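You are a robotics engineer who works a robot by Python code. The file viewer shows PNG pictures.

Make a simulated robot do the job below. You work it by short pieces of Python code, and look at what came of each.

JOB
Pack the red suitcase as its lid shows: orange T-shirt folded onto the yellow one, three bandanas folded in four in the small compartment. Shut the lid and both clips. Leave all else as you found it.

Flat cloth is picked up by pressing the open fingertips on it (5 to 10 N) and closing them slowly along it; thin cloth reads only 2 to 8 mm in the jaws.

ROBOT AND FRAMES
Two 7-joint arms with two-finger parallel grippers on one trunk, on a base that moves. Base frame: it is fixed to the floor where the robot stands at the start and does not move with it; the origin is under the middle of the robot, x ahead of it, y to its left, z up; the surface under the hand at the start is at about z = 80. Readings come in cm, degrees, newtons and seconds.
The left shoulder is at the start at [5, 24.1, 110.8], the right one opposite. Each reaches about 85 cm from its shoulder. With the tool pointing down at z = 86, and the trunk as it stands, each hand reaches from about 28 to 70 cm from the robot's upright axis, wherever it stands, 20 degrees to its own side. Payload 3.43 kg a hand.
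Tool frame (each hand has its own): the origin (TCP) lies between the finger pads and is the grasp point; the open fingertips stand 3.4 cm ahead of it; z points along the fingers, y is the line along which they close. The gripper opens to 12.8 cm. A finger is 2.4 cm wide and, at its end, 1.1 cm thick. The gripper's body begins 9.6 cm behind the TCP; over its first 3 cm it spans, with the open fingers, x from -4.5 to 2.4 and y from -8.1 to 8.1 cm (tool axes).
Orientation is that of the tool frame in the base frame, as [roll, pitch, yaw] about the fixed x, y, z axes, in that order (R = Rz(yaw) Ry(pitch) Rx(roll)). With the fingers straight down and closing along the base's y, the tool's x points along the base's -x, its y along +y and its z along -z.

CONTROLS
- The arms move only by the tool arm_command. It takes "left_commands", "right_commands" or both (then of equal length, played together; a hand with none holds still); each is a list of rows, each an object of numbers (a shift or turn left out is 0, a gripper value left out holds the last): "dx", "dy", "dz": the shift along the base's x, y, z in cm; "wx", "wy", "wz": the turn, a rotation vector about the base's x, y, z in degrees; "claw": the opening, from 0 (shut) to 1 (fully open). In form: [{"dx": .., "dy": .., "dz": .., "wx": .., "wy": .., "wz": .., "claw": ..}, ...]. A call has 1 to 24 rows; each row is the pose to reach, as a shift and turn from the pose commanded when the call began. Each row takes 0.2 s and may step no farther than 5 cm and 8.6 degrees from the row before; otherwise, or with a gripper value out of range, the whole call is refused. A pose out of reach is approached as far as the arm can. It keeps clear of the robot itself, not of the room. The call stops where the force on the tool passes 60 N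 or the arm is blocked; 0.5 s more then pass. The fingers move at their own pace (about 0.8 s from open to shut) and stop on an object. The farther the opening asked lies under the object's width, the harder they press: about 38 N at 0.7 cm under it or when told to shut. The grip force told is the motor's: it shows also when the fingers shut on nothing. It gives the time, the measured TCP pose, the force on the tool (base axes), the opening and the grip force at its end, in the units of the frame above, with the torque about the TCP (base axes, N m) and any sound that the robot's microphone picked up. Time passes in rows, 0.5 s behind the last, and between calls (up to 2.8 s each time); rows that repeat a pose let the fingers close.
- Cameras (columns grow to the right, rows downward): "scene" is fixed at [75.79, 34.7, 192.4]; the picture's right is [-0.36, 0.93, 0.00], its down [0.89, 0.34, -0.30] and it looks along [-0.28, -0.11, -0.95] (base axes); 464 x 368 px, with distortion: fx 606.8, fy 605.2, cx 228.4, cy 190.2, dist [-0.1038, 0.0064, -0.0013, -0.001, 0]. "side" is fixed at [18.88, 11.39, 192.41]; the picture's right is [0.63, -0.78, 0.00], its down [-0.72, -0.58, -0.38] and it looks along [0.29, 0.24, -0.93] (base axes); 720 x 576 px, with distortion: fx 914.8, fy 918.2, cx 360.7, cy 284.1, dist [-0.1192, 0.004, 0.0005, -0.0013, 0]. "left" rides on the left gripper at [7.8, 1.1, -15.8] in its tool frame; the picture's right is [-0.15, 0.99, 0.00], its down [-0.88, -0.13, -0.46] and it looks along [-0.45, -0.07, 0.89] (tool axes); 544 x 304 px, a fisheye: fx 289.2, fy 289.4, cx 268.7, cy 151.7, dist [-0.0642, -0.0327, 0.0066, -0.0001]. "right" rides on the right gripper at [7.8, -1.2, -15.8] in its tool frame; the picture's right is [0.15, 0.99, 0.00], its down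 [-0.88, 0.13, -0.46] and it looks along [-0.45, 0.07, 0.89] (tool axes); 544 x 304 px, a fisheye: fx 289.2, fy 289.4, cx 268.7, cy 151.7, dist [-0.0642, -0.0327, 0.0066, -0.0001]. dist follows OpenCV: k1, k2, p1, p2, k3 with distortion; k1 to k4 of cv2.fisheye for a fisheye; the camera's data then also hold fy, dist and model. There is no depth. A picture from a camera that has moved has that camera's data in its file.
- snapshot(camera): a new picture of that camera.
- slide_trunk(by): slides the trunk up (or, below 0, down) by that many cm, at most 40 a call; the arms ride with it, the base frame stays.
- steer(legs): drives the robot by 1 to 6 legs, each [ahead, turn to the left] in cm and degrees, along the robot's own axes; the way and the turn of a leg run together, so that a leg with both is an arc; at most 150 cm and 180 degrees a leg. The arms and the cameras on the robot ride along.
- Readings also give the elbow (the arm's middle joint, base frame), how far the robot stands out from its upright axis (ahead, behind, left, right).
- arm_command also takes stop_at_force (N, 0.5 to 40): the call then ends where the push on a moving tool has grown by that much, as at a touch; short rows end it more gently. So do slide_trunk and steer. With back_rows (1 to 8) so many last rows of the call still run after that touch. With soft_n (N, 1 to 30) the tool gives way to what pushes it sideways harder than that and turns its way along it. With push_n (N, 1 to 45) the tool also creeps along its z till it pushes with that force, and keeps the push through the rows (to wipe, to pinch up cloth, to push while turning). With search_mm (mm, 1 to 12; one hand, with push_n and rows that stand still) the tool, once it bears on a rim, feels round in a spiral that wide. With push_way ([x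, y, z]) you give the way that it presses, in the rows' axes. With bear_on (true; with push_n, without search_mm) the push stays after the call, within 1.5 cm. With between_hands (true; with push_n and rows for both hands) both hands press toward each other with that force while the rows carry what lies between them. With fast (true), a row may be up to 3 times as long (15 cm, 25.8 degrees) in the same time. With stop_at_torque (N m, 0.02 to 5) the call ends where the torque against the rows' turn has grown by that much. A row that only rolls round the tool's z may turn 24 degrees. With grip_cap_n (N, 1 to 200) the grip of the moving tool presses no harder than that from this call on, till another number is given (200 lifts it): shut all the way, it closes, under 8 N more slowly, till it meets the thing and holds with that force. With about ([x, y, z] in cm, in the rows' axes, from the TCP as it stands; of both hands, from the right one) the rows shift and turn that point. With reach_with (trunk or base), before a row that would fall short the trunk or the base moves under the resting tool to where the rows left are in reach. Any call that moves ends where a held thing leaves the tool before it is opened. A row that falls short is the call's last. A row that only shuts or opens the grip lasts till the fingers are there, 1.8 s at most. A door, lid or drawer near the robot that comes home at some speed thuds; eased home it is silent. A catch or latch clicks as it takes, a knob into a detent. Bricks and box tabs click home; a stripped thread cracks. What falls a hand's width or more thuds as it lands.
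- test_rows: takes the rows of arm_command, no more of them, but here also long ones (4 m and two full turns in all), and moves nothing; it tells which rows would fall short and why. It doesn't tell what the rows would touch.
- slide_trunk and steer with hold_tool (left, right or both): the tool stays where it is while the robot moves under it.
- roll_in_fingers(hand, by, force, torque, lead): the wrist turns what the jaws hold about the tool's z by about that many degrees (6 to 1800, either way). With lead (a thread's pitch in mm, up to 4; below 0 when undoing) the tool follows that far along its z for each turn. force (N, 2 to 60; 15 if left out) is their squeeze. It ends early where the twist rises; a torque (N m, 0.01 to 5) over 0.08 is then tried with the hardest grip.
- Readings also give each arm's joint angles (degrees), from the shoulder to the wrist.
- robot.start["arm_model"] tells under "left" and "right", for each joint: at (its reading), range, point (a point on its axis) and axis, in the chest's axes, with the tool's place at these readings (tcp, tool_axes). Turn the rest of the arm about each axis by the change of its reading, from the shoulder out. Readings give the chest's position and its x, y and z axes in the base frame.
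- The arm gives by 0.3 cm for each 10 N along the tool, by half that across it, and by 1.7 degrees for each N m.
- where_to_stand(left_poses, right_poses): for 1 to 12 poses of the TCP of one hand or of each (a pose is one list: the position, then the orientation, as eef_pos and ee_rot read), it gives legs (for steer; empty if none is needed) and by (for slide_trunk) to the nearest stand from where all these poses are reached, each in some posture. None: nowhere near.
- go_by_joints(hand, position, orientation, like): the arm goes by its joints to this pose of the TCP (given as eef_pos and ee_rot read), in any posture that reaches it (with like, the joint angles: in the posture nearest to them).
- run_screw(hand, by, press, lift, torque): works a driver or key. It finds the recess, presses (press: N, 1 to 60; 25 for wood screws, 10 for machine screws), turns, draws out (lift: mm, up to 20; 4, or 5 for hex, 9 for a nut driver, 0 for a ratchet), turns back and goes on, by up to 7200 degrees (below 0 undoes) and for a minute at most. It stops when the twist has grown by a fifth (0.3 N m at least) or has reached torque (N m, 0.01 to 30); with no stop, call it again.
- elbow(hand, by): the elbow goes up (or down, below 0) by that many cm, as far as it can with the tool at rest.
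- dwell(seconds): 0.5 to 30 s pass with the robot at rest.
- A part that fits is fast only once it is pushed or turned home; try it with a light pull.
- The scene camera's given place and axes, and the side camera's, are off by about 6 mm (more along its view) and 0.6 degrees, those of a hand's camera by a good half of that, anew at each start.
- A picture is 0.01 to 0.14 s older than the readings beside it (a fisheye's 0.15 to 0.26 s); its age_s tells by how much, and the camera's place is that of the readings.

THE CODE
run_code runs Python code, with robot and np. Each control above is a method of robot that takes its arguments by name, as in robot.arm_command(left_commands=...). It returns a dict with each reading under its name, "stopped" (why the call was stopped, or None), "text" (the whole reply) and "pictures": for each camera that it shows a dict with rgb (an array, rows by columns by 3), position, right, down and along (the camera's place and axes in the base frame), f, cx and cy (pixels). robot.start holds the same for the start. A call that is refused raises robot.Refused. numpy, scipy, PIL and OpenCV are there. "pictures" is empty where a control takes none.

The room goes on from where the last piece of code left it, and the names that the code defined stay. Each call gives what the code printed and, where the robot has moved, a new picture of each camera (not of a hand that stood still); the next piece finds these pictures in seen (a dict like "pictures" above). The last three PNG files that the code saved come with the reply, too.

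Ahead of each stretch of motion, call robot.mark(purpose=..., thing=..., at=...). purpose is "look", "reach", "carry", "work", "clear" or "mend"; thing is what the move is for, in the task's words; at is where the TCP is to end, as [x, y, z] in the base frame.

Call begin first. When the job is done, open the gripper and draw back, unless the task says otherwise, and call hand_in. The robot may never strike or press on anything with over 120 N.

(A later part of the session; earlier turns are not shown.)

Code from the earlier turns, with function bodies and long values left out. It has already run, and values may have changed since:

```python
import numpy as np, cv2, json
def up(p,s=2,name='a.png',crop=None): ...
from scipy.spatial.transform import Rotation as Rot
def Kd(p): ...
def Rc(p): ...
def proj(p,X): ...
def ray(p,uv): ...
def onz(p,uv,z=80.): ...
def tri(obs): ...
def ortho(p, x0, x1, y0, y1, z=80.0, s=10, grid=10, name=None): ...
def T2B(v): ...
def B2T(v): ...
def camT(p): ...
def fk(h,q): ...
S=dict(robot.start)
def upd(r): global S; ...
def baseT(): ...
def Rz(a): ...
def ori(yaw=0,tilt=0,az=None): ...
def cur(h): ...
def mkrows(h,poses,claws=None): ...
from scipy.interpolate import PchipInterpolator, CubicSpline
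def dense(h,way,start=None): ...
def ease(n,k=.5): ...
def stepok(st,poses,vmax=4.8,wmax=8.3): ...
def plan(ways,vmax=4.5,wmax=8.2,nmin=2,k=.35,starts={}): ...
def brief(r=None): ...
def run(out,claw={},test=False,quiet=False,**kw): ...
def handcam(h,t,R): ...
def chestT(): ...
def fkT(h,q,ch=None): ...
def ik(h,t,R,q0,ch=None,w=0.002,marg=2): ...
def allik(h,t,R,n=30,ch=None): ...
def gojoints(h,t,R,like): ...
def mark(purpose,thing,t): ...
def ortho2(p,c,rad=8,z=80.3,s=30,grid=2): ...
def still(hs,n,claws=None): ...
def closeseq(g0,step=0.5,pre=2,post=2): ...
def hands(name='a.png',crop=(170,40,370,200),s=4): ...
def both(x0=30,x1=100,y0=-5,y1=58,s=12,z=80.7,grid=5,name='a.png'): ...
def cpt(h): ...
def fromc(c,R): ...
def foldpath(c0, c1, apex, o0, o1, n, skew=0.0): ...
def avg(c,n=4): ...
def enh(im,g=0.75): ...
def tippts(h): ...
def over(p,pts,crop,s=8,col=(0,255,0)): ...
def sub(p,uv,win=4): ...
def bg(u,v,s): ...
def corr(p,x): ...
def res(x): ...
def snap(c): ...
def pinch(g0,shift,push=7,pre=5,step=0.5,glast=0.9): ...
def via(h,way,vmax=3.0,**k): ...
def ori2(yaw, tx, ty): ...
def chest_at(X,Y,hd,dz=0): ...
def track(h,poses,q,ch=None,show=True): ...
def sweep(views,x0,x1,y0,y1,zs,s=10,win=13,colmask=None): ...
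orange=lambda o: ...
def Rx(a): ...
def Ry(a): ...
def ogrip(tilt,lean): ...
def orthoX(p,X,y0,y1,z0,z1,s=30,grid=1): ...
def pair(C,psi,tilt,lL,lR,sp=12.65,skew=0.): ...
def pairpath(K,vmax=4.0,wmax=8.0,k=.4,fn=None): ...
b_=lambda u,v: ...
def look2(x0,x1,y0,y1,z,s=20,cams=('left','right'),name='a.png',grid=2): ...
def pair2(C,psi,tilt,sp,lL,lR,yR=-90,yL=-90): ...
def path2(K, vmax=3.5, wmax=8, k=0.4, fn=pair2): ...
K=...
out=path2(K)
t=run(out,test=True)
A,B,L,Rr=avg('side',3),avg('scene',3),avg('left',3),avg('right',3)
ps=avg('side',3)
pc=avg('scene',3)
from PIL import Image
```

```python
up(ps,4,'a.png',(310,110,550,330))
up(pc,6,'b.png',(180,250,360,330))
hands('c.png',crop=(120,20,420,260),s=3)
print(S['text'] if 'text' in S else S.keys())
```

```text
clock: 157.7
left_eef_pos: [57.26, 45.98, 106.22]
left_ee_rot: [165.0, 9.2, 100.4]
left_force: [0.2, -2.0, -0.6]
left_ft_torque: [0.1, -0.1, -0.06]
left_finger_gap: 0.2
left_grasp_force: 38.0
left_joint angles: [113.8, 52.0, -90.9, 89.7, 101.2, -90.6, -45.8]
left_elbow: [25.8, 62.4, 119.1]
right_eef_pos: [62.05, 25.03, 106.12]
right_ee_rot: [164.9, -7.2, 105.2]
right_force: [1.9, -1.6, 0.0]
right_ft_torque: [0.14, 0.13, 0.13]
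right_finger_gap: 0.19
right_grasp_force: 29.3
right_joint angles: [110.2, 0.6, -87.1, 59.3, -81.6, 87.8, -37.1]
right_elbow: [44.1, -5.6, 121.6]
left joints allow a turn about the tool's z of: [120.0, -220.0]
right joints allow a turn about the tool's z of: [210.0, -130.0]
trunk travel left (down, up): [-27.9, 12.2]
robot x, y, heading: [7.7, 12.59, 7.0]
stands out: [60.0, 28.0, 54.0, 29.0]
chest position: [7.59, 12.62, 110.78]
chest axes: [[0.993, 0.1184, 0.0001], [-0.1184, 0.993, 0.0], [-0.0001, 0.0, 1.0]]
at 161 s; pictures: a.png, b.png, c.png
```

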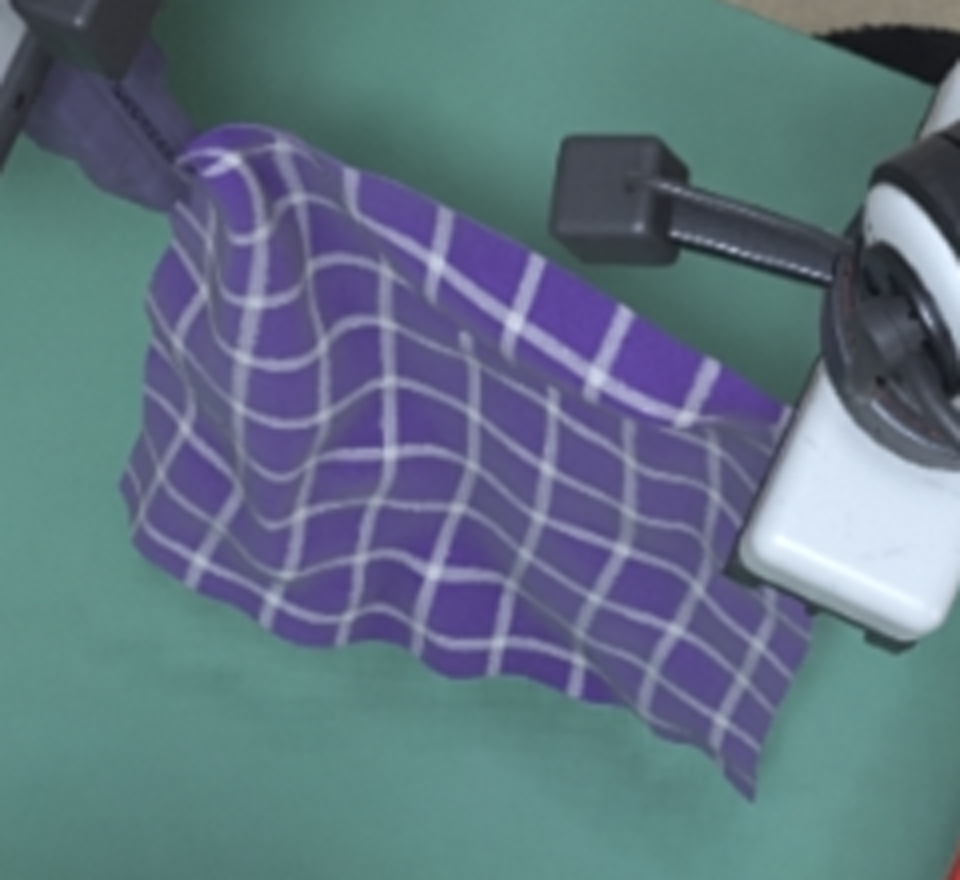

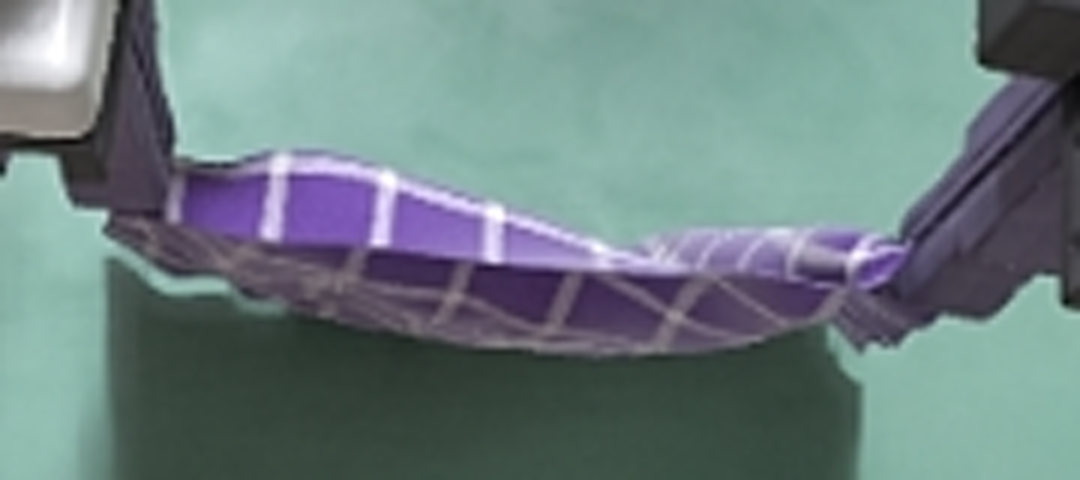

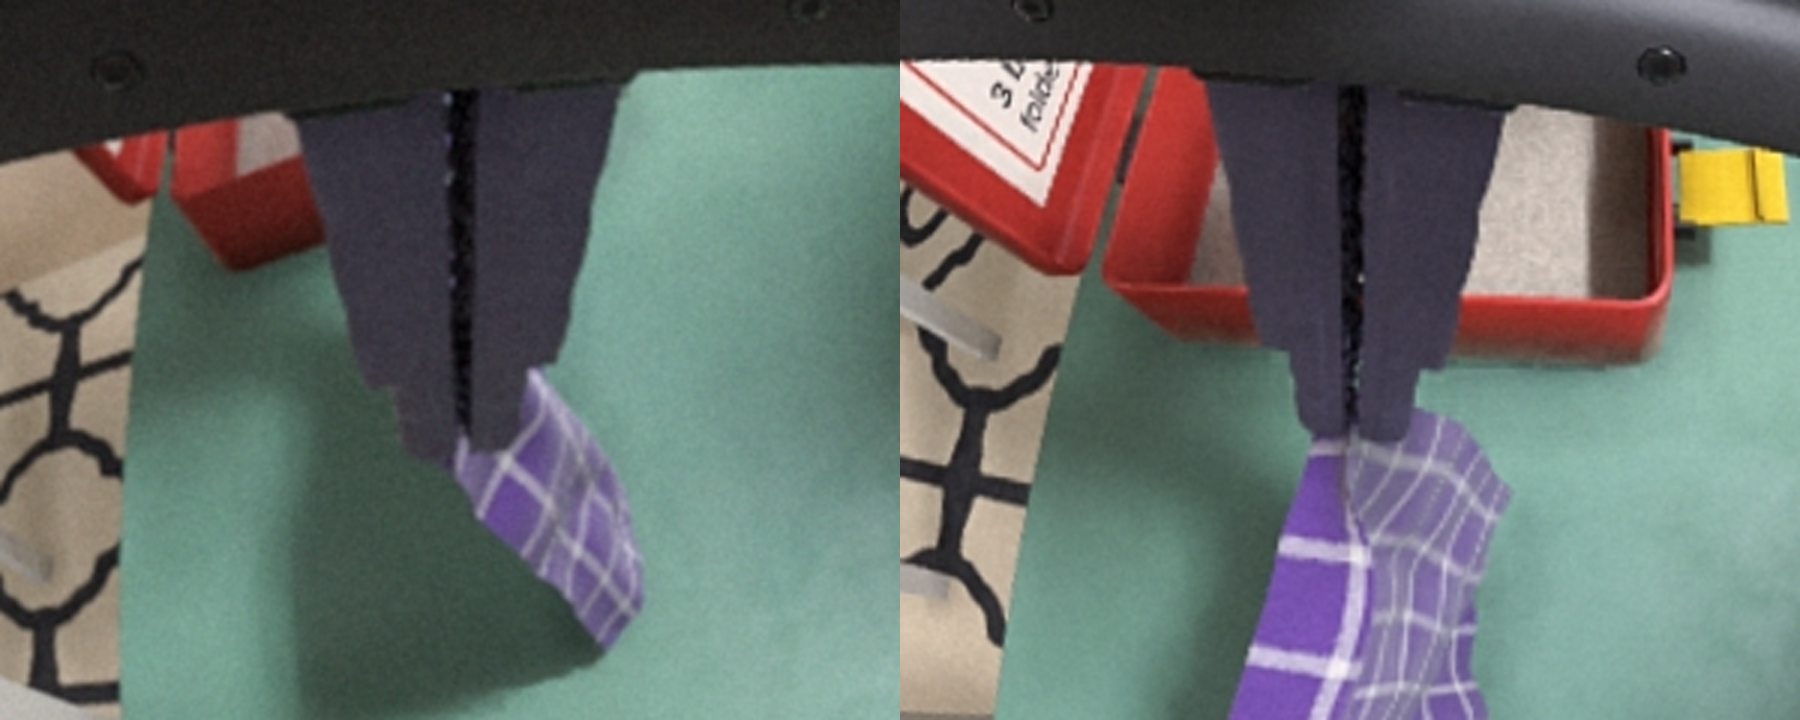

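```python
K0=[67,21,103,0,15,20.5,10,8,-90,-90]
K1=[66.5,21.6,103.5,0,15,22.3,10,8,-90,-90]
mark('work','purple bandana',pair2(K1[:3],*K1[3:])['left'][0])
out=path2([K0,K1],vmax=0.5)
r=run(out,stop_at_force=6)
ps=avg('side',3); pc=avg('scene',3)
up(ps,4,'a.png',(300,100,550,330))
up(pc,6,'b.png',(180,240,370,330))
hands('c.png',crop=(120,20,420,260),s=3)
```

```text
stopped: None | t 162.1
left tip [ 66.47  32.71 103.47] tilt 18 az -35 y [ 0.97 -0.    0.26] F [ 0.5 -1.7 -1.4] gap 0.2 grip 38.3 q [114.2, 54.5, -90.1, 90.5, 101.7, -91.6, -47.2]
right tip [ 66.53  10.38 103.4 ] tilt 17 az 29 y [0.97 0.   0.26] F [ 0.8 -0.3 -1.5] gap 0.19 grip 29.7 q [110.6, 1.9, -86.5, 61.0, -81.1, 88.2, -36.5]
left joints allow a turn about the tool's z of: [120.0, -220.0] | right joints allow a turn about the tool's z of: [210.0, -130.0]
at 163 s; pictures: scene, right, left, side, a.png, b.png, c.png
```

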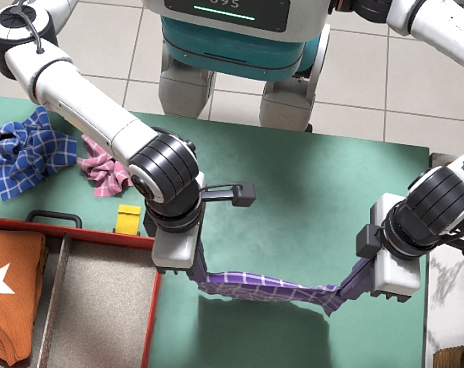

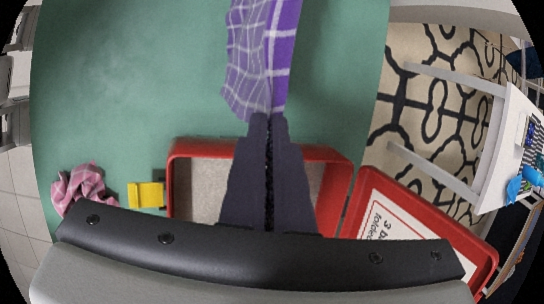

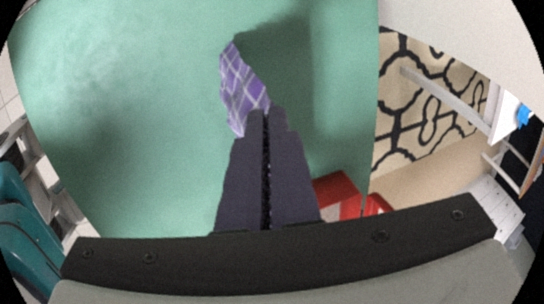

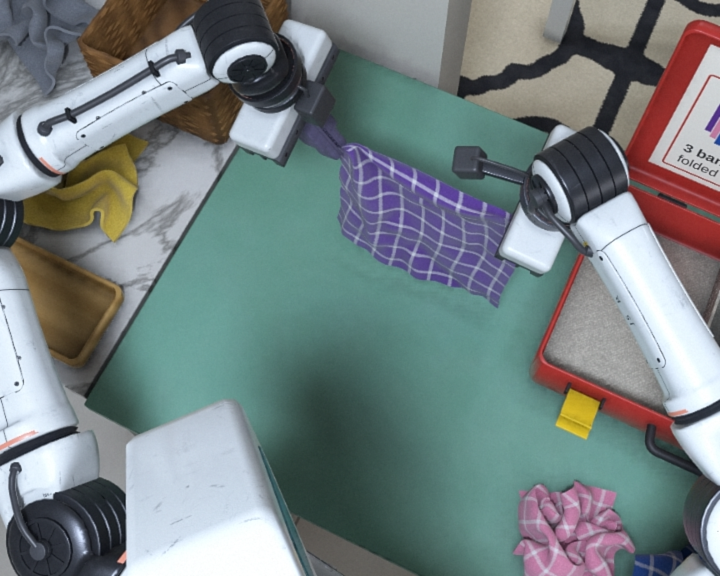

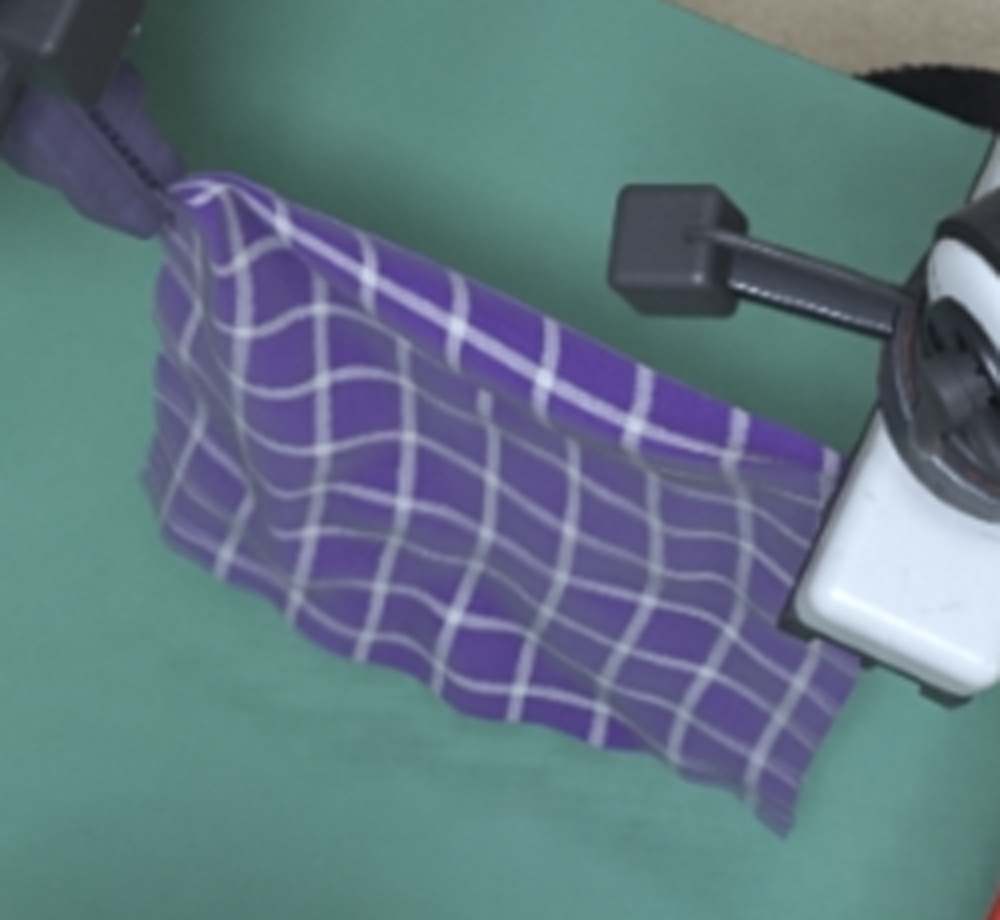

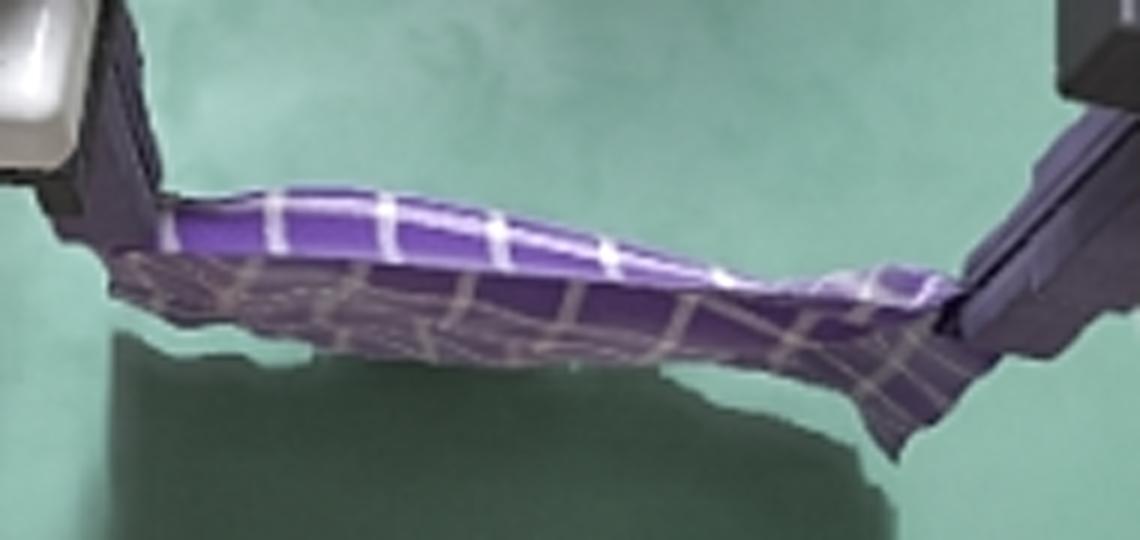

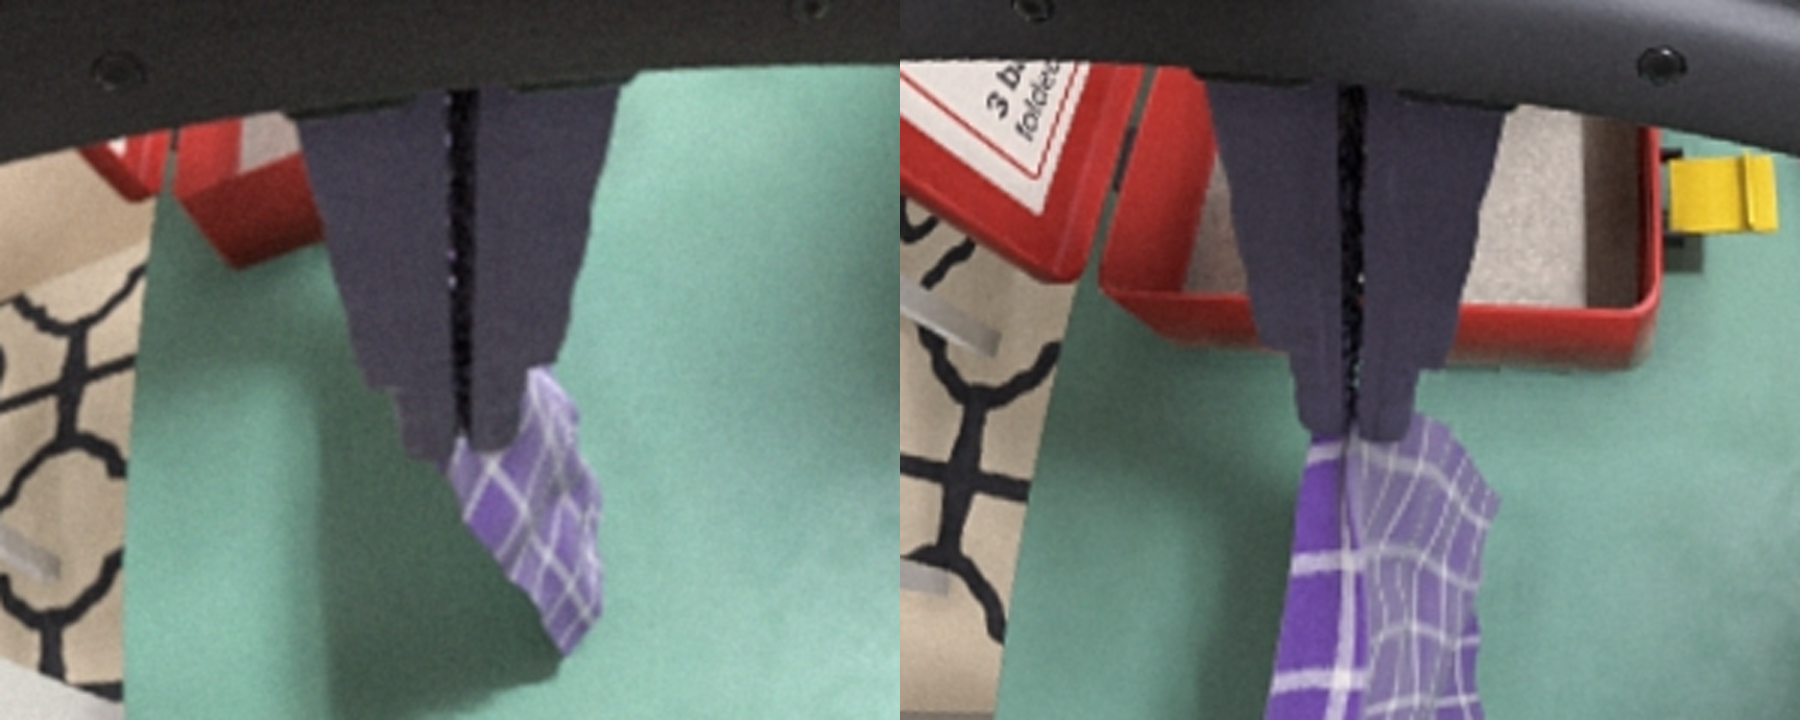

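```python
K=[K1,[63.0,22.2,102.2,0,14,23.4,10,8,-90,-90],[55.5,22.2,96.2,0,8,23.4,9,7,-90,-90],[47.3,22.2,90.3,0,2,23.4,8,6,-90,-90]]
out=path2(K,vmax=1.8)
t=run(out,test=True)
if 'every row' in t['text']:
    mark('work','purple bandana',pair2(K[-1][:3],*K[-1][3:])['left'][0])
    r=run(out); KC=K[-1]
    a,b=both(40,75,2,42,s=18,z=80.3,grid=5)
```

```text
16 rows: every row is in reach
stopped: None | t 166.7
left tip [47.32 33.87 90.26] tilt 9 az -74 y [1.   0.   0.04] F [ 1.1 -1.5  0.1] gap 0.2 grip 37.6 q [105.7, 77.1, -93.5, 130.4, 102.5, -88.2, -29.9]
right tip [47.3  10.52 90.31] tilt 6 az 72 y [1.   0.   0.03] F [-0.7 -1.1 -0.4] gap 0.19 grip 29.5 q [102.8, 12.6, -91.3, 104.2, -78.9, 82.3, -5.2]
left joints allow a turn about the tool's z of: [140.0, -200.0] | right joints allow a turn about the tool's z of: [230.0, -160.0]
at 167 s; pictures: scene, right, left, side, a.png
```

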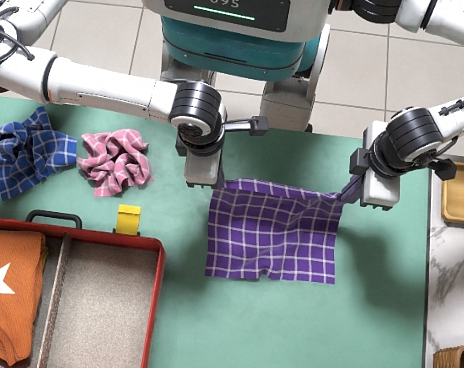

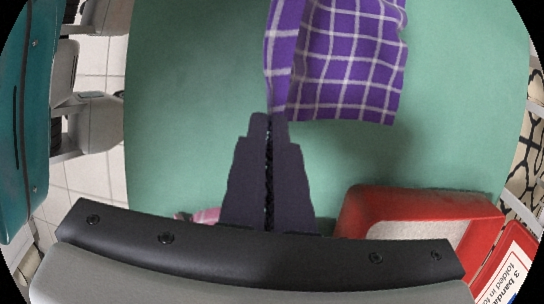

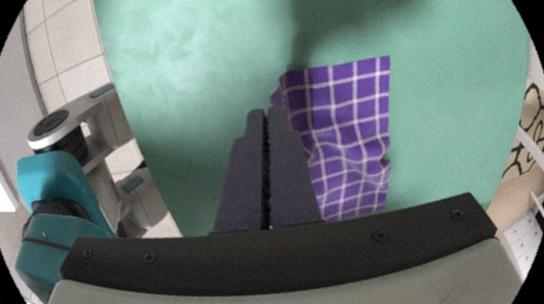

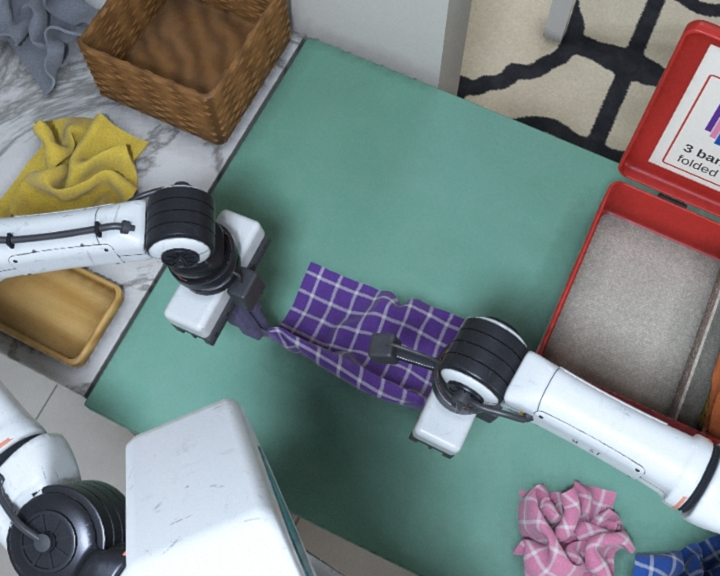

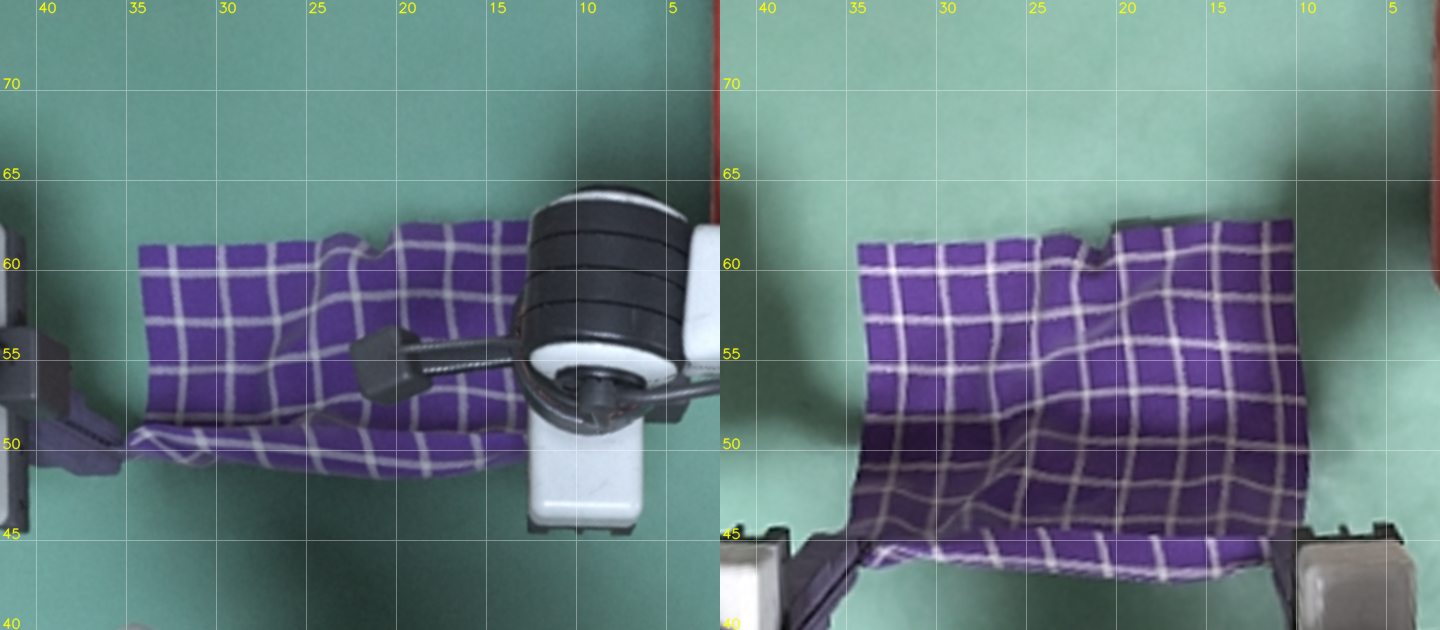

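```python
K=[KC,[51.3,22.2,89.3,1,2,23.4,8,6,-90,-90],[55.2,22.2,86.8,1.2,2,23.4,7,6,-90,-90],[57.6,22.2,83.8,1.2,2,23.4,7,6,-90,-90],[58.3,22.2,81.9,1.2,2,23.4,6,5,-90,-90]]
out=path2(K,vmax=1.6)
t=run(out,test=True)
if 'every row' in t['text']:
    mark('work','purple bandana',pair2(K[-1][:3],*K[-1][3:])['left'][0])
    r=run(out); KC=K[-1]
    a,b=both(44,70,4,40,s=20,z=80.8,grid=2)
    hands('c.png',crop=(150,20,390,200),s=4)
```

```text
12 rows: every row is in reach
stopped: None | t 169.5
left tip [58.04 33.91 81.9 ] tilt 6 az -72 y [1.   0.02 0.03] F [-1.1 -1.7 -0.8] gap 0.2 grip 38.0 q [95.7, 62.4, -101.0, 107.3, 93.2, -77.6, -38.5]
right tip [58.55 10.49 81.88] tilt 6 az 72 y [1.   0.02 0.03] F [ 0.9 -0.2  0.8] gap 0.19 grip 29.4 q [92.4, 5.4, -97.3, 77.1, -85.3, 78.0, -26.5]
left joints allow a turn about the tool's z of: [130.0, -210.0] | right joints allow a turn about the tool's z of: [200.0, -140.0]
at 169 s; pictures: scene, right, left, side, a.png, c.png
```

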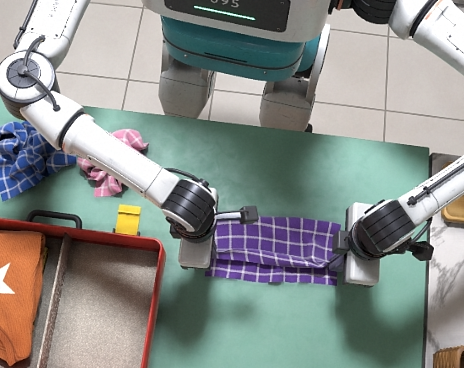

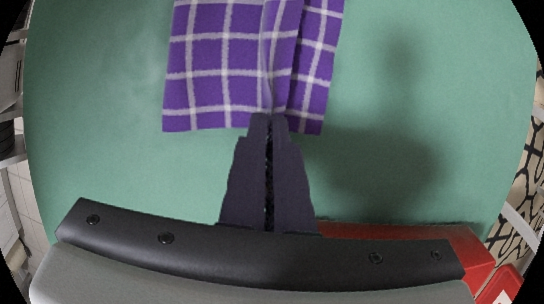

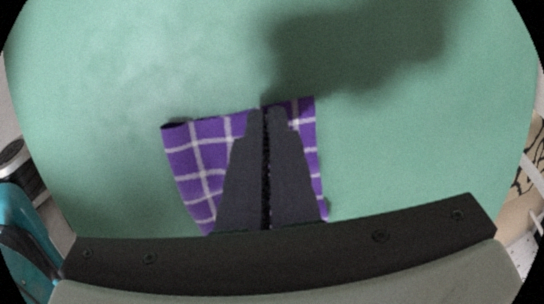

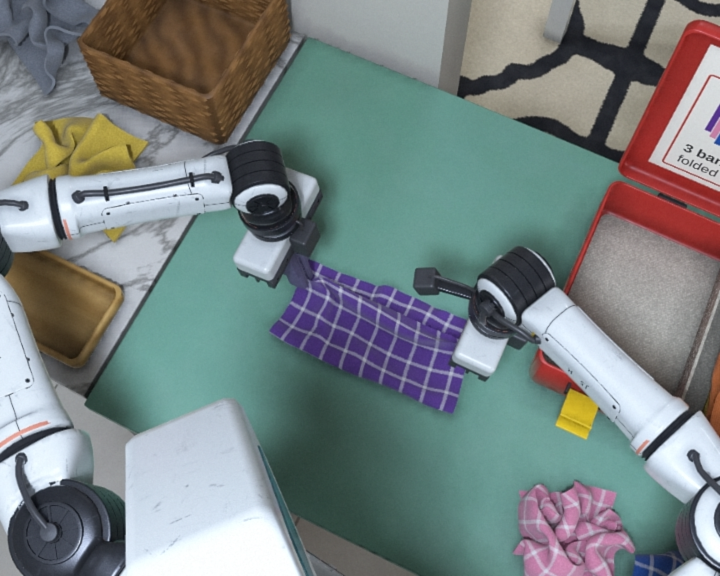

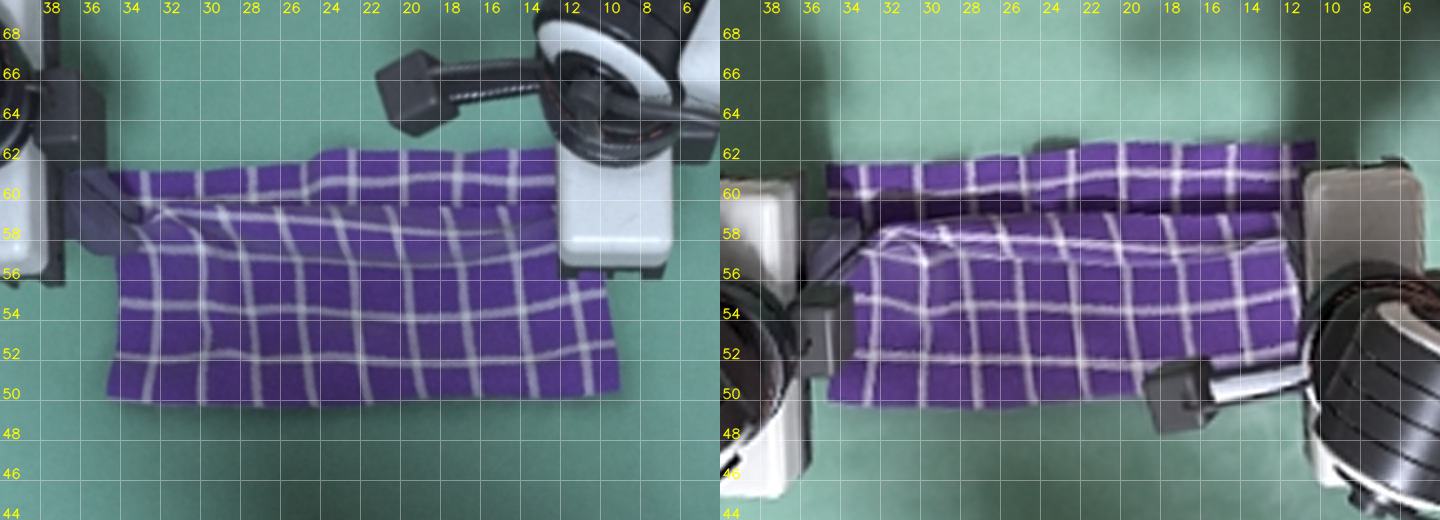

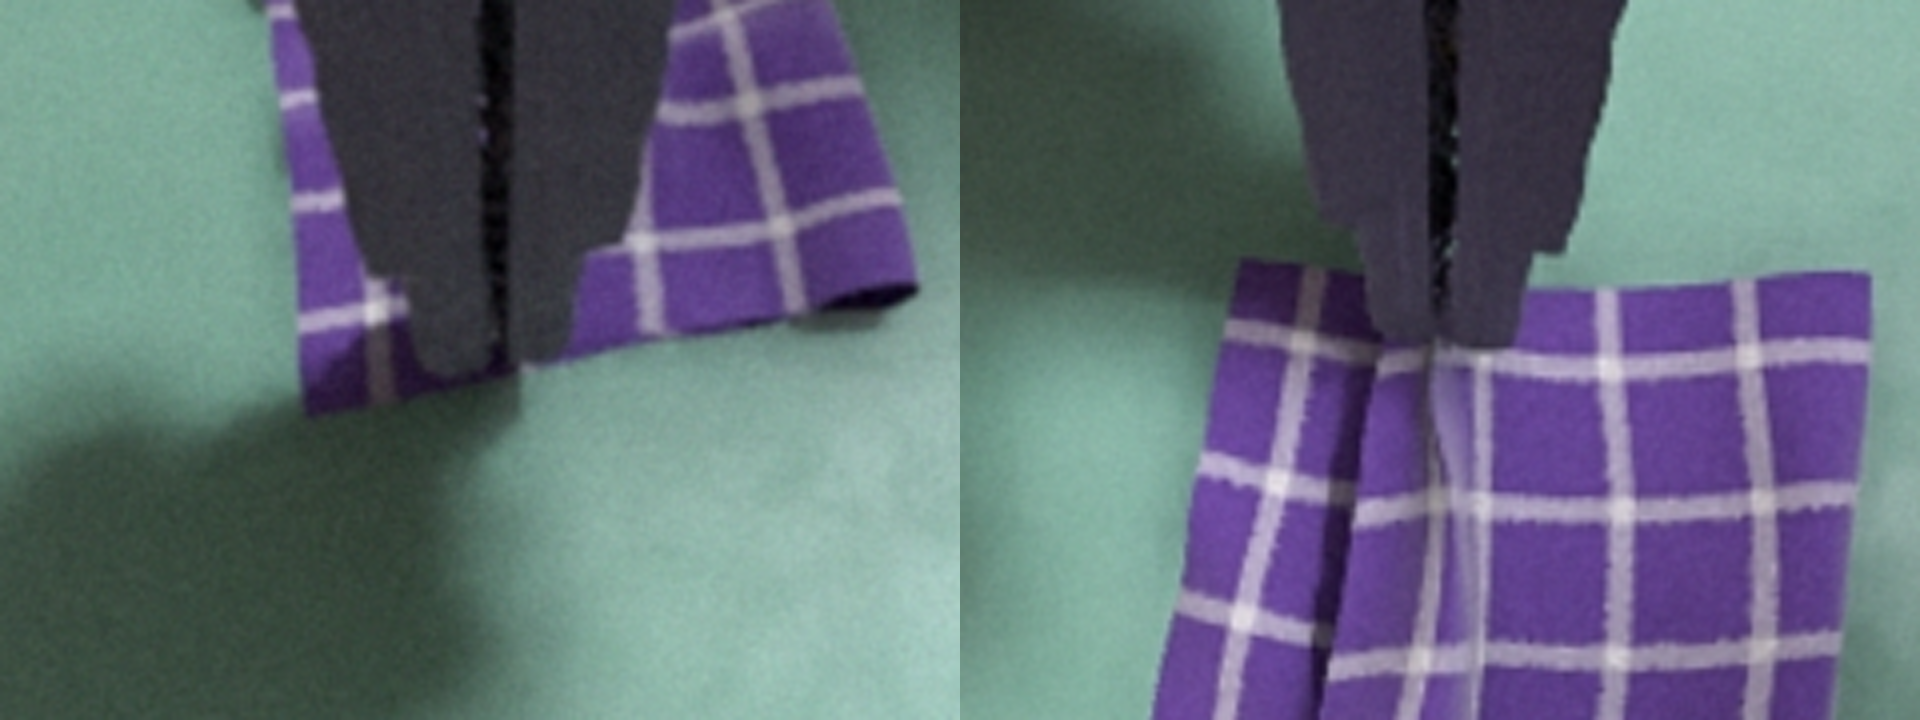

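```python
tl,Rl=cur('left'); tr,Rr=cur('right')
def release_rows(t,R,d0,d1,n0=2,n1=5,g=3.0):
    d0=np.array(d0,float); d1=np.array(d1,float)
    way=[(t+d0*(i+1)/n0,R) for i in range(n0)]+[(t+d0+d1*(i+1)/n1,R) for i in range(n1)]
    cl=[0.]*n0+[(1.2+(g-1.2)*i/(n1-1))/12.8 for i in range(n1)]
    return way,cl
wl,cl=release_rows(tl,Rl,[0,0,-.5],[0.9,0,0]); wr,cr=release_rows(tr,Rr,[.5,0,-.5],[0.9,0,0])
wl.append(wl[-1]); wr.append(wr[-1]); cl.append(cl[-1]); cr.append(cr[-1])
up2=plan({'left':[(wl[-1][0]+[0.3,0,3],Rl),(np.array([55,36,94.]),ori(-90,8,-90))],
          'right':[(wr[-1][0]+[0.3,0,3],Rr),(np.array([56.5,11.5,89.]),ori(-10,0))]},starts={'left':wl[-1],'right':wr[-1]},vmax=3)
out={'left':wl+up2['left'],'right':wr+up2['right']}
t=run(out,test=True)
if 'every row' in t['text']:
    mark('clear','purple bandana',[56.5,11.5,89])
    n=len(up2['left'])
    r=run(out,claw={'left':cl+[cl[-1]]*n,'right':cr+[cr[-1]]*n})
    a,b=both(44,70,4,40,s=20,z=80.6,grid=2)
    look2(46,68,4,38,80.6,s=22,name='c.png')
```

```text
21 rows: every row is in reach
stopped: None | t 174.1
left tip [54.97 36.   94.04] tilt 8 az -88 y [1.   0.   0.01] F [ 1.4 -1.2 -1.3] gap 3.0 grip 0.0 q [109.8, 67.6, -95.2, 109.0, 106.3, -94.0, -41.1]
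right tip [56.45 11.52 89.07] tilt 0 az 27 y [0.18 0.98 0.01] F [ 2.3 -1.6 -1.1] gap 3.02 grip 0.0 q [98.0, 0.7, -90.8, 75.2, -82.4, 91.0, -101.7]
left joints allow a turn about the tool's z of: [130.0, -210.0] | right joints allow a turn about the tool's z of: [280.0, -70.0]
at 174 s; pictures: scene, right, left, side, a.png, c.png
```

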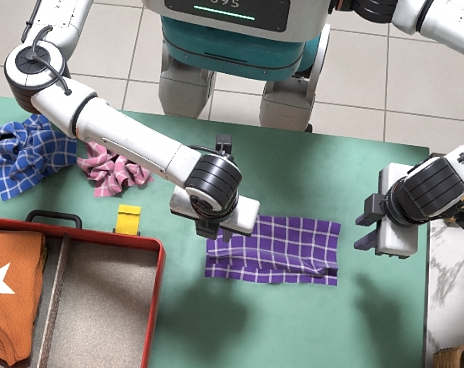

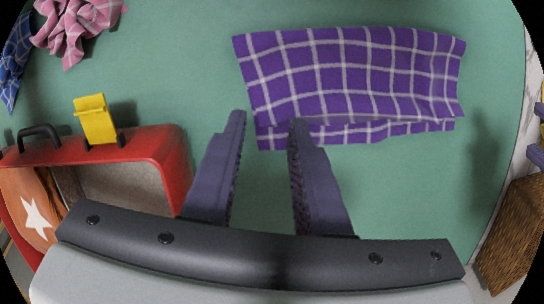

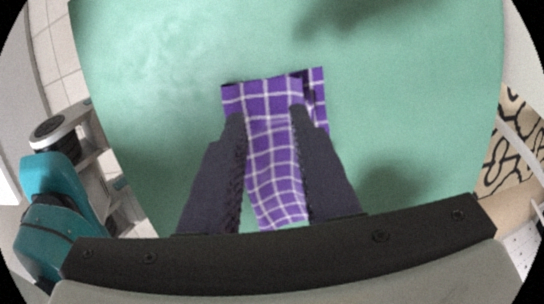

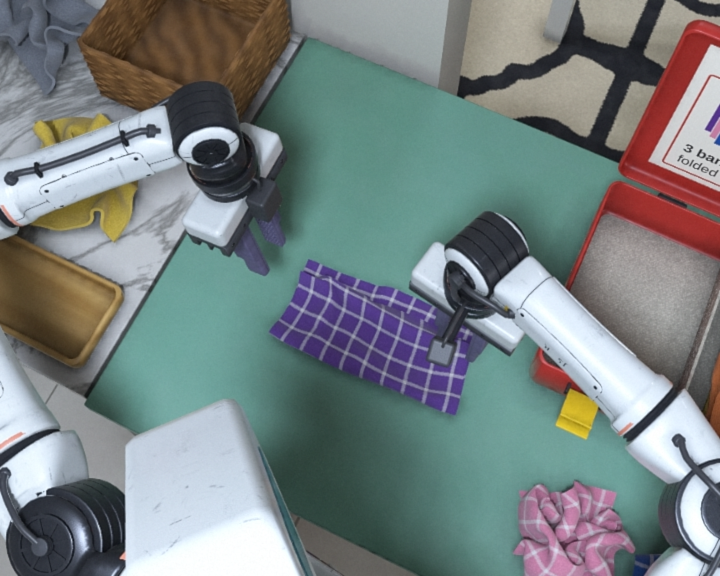

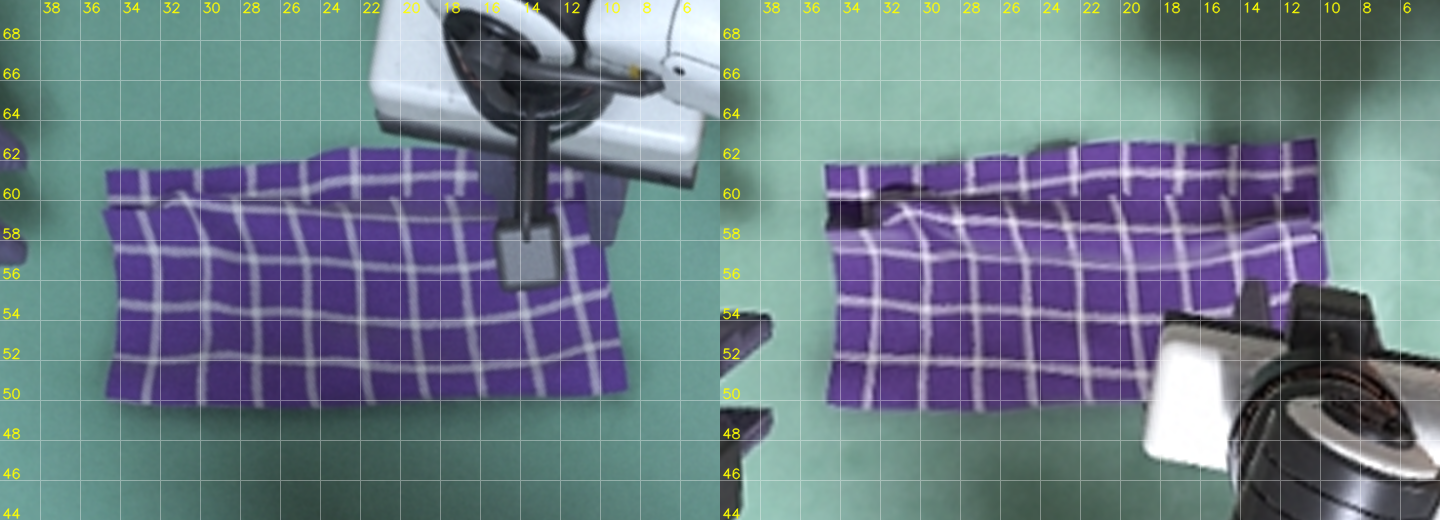

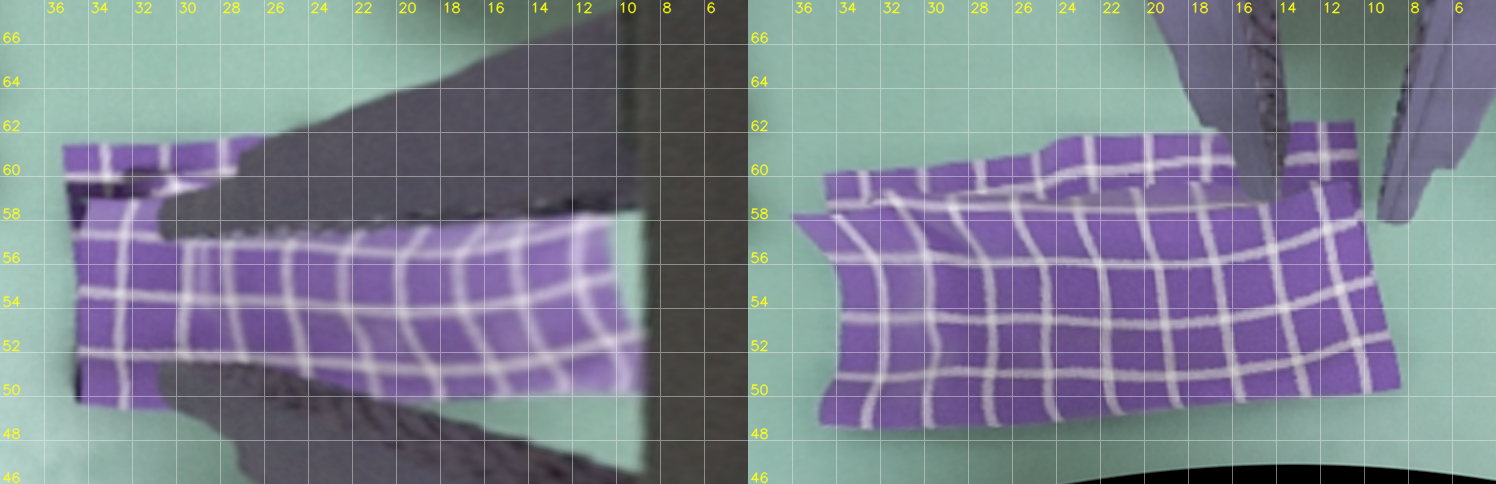

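```python
pr=avg('right',4); pl=avg('left',4); pc=avg('scene',4); ps=avg('side',4)
Image.fromarray(enh(cv2.resize(np.rot90(pr['rgb'][15:165,220:480],2),None,fx=5,fy=5,interpolation=cv2.INTER_CUBIC))).save('a.png')
Image.fromarray(enh(cv2.resize(np.rot90(pl['rgb'][55:240,200:350],2),None,fx=5,fy=5,interpolation=cv2.INTER_CUBIC))).save('b.png')
Image.fromarray(enh(cv2.resize(np.rot90(pc['rgb'][205:295,195:350],2),None,fx=8,fy=8,interpolation=cv2.INTER_CUBIC))).save('c.png')
```

```text
at 174 s; pictures: a.png, b.png, c.png
```

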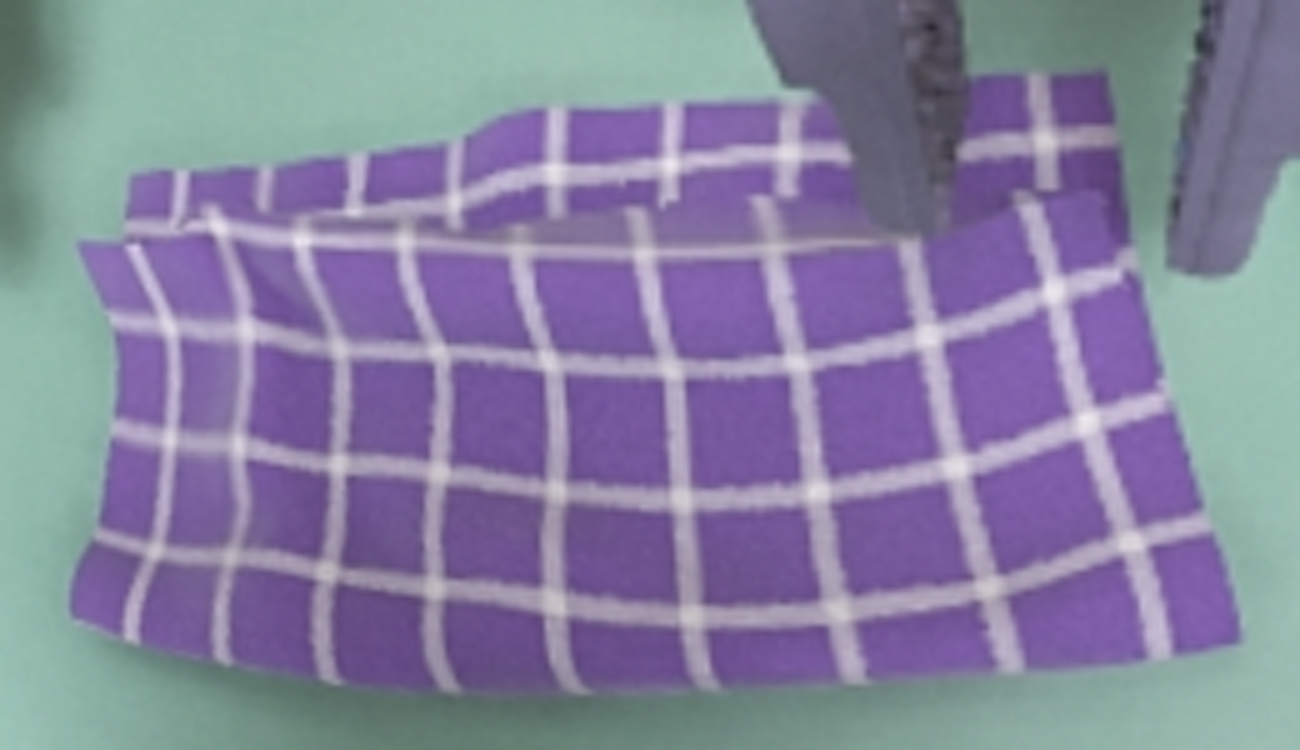

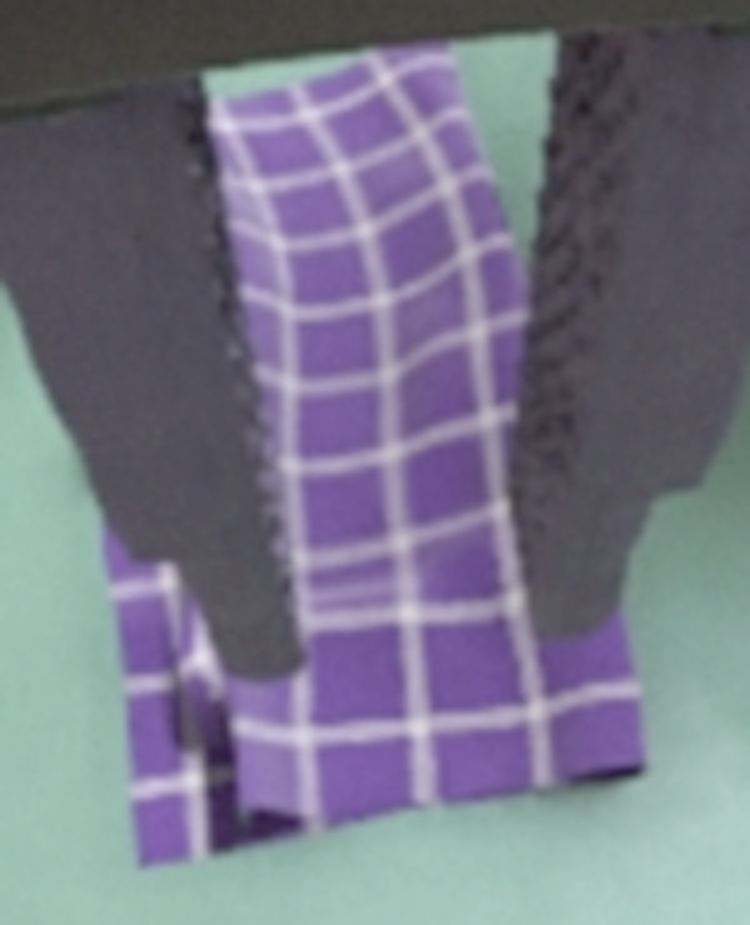

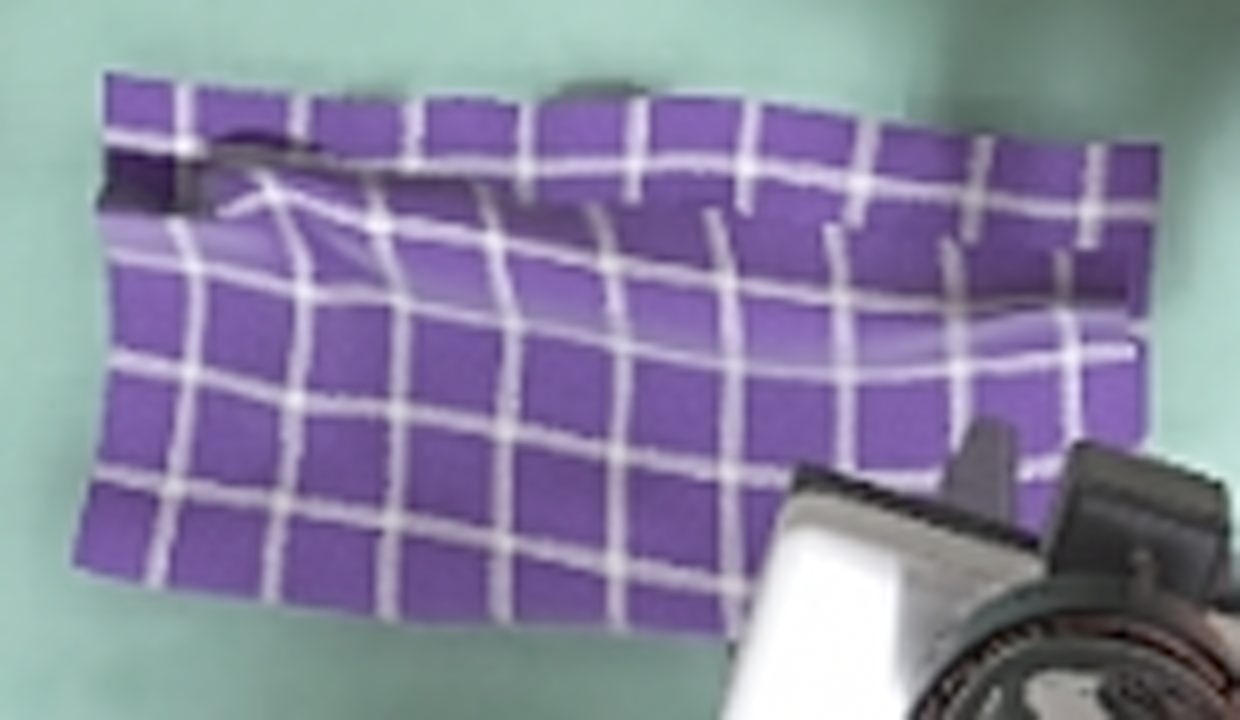

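```python
tg=np.array([56.3,12.7,80.8]); Rg=ori(4,0)
mark('reach','purple bandana',tg)
out=plan({'right':[(tg+[0,-0.1,3],ori(2,0)),(tg,Rg)]},vmax=2.0)
r=run(out,claw={'right':3.0/12.8})
mark('work','purple bandana',tg+[0,1,-.4])
r=pinch({'right':3.0},{'right':[-0.07,1.0,0]},push=7)
up(avg('right',3),4,'a.png',(170,10,470,190))
```

```text
stopped: None | t 175.6
left tip [54.99 36.   94.02] tilt 8 az -88 y [1. 0. 0.] F [ 0.8 -1.3 -1.5] gap 3.0 grip 0.0 q [109.7, 67.5, -95.2, 108.9, 106.3, -94.0, -41.1]
right tip [56.29 12.69 80.76] tilt 0 az -123 y [-0.07  1.   -0.01] F [ 1.4 -1.   0.6] gap 3.02 grip 0.0 q [90.1, -2.2, -96.0, 72.7, -88.0, 84.8, -115.3]
right joints allow a turn about the tool's z of: [290.0, -50.0]
stopped: None | t 183.1
left tip [54.96 36.   94.04] tilt 8 az -88 y [1.   0.   0.01] F [ 0.8 -1.2 -1.2] gap 3.0 grip 0.0 q [109.7, 67.5, -95.2, 108.9, 106.3, -94.0, -41.1]
right tip [56.33 13.68 80.19] tilt 0 az -86 y [-0.07  1.   -0.01] F [ 0.2 -3.4  7.1] gap 0.16 grip 13.3 q [89.5, -4.1, -96.3, 70.9, -88.5, 84.3, -115.2]
right joints allow a turn about the tool's z of: [290.0, -50.0]
at 183 s; pictures: scene, right, side, a.png
```

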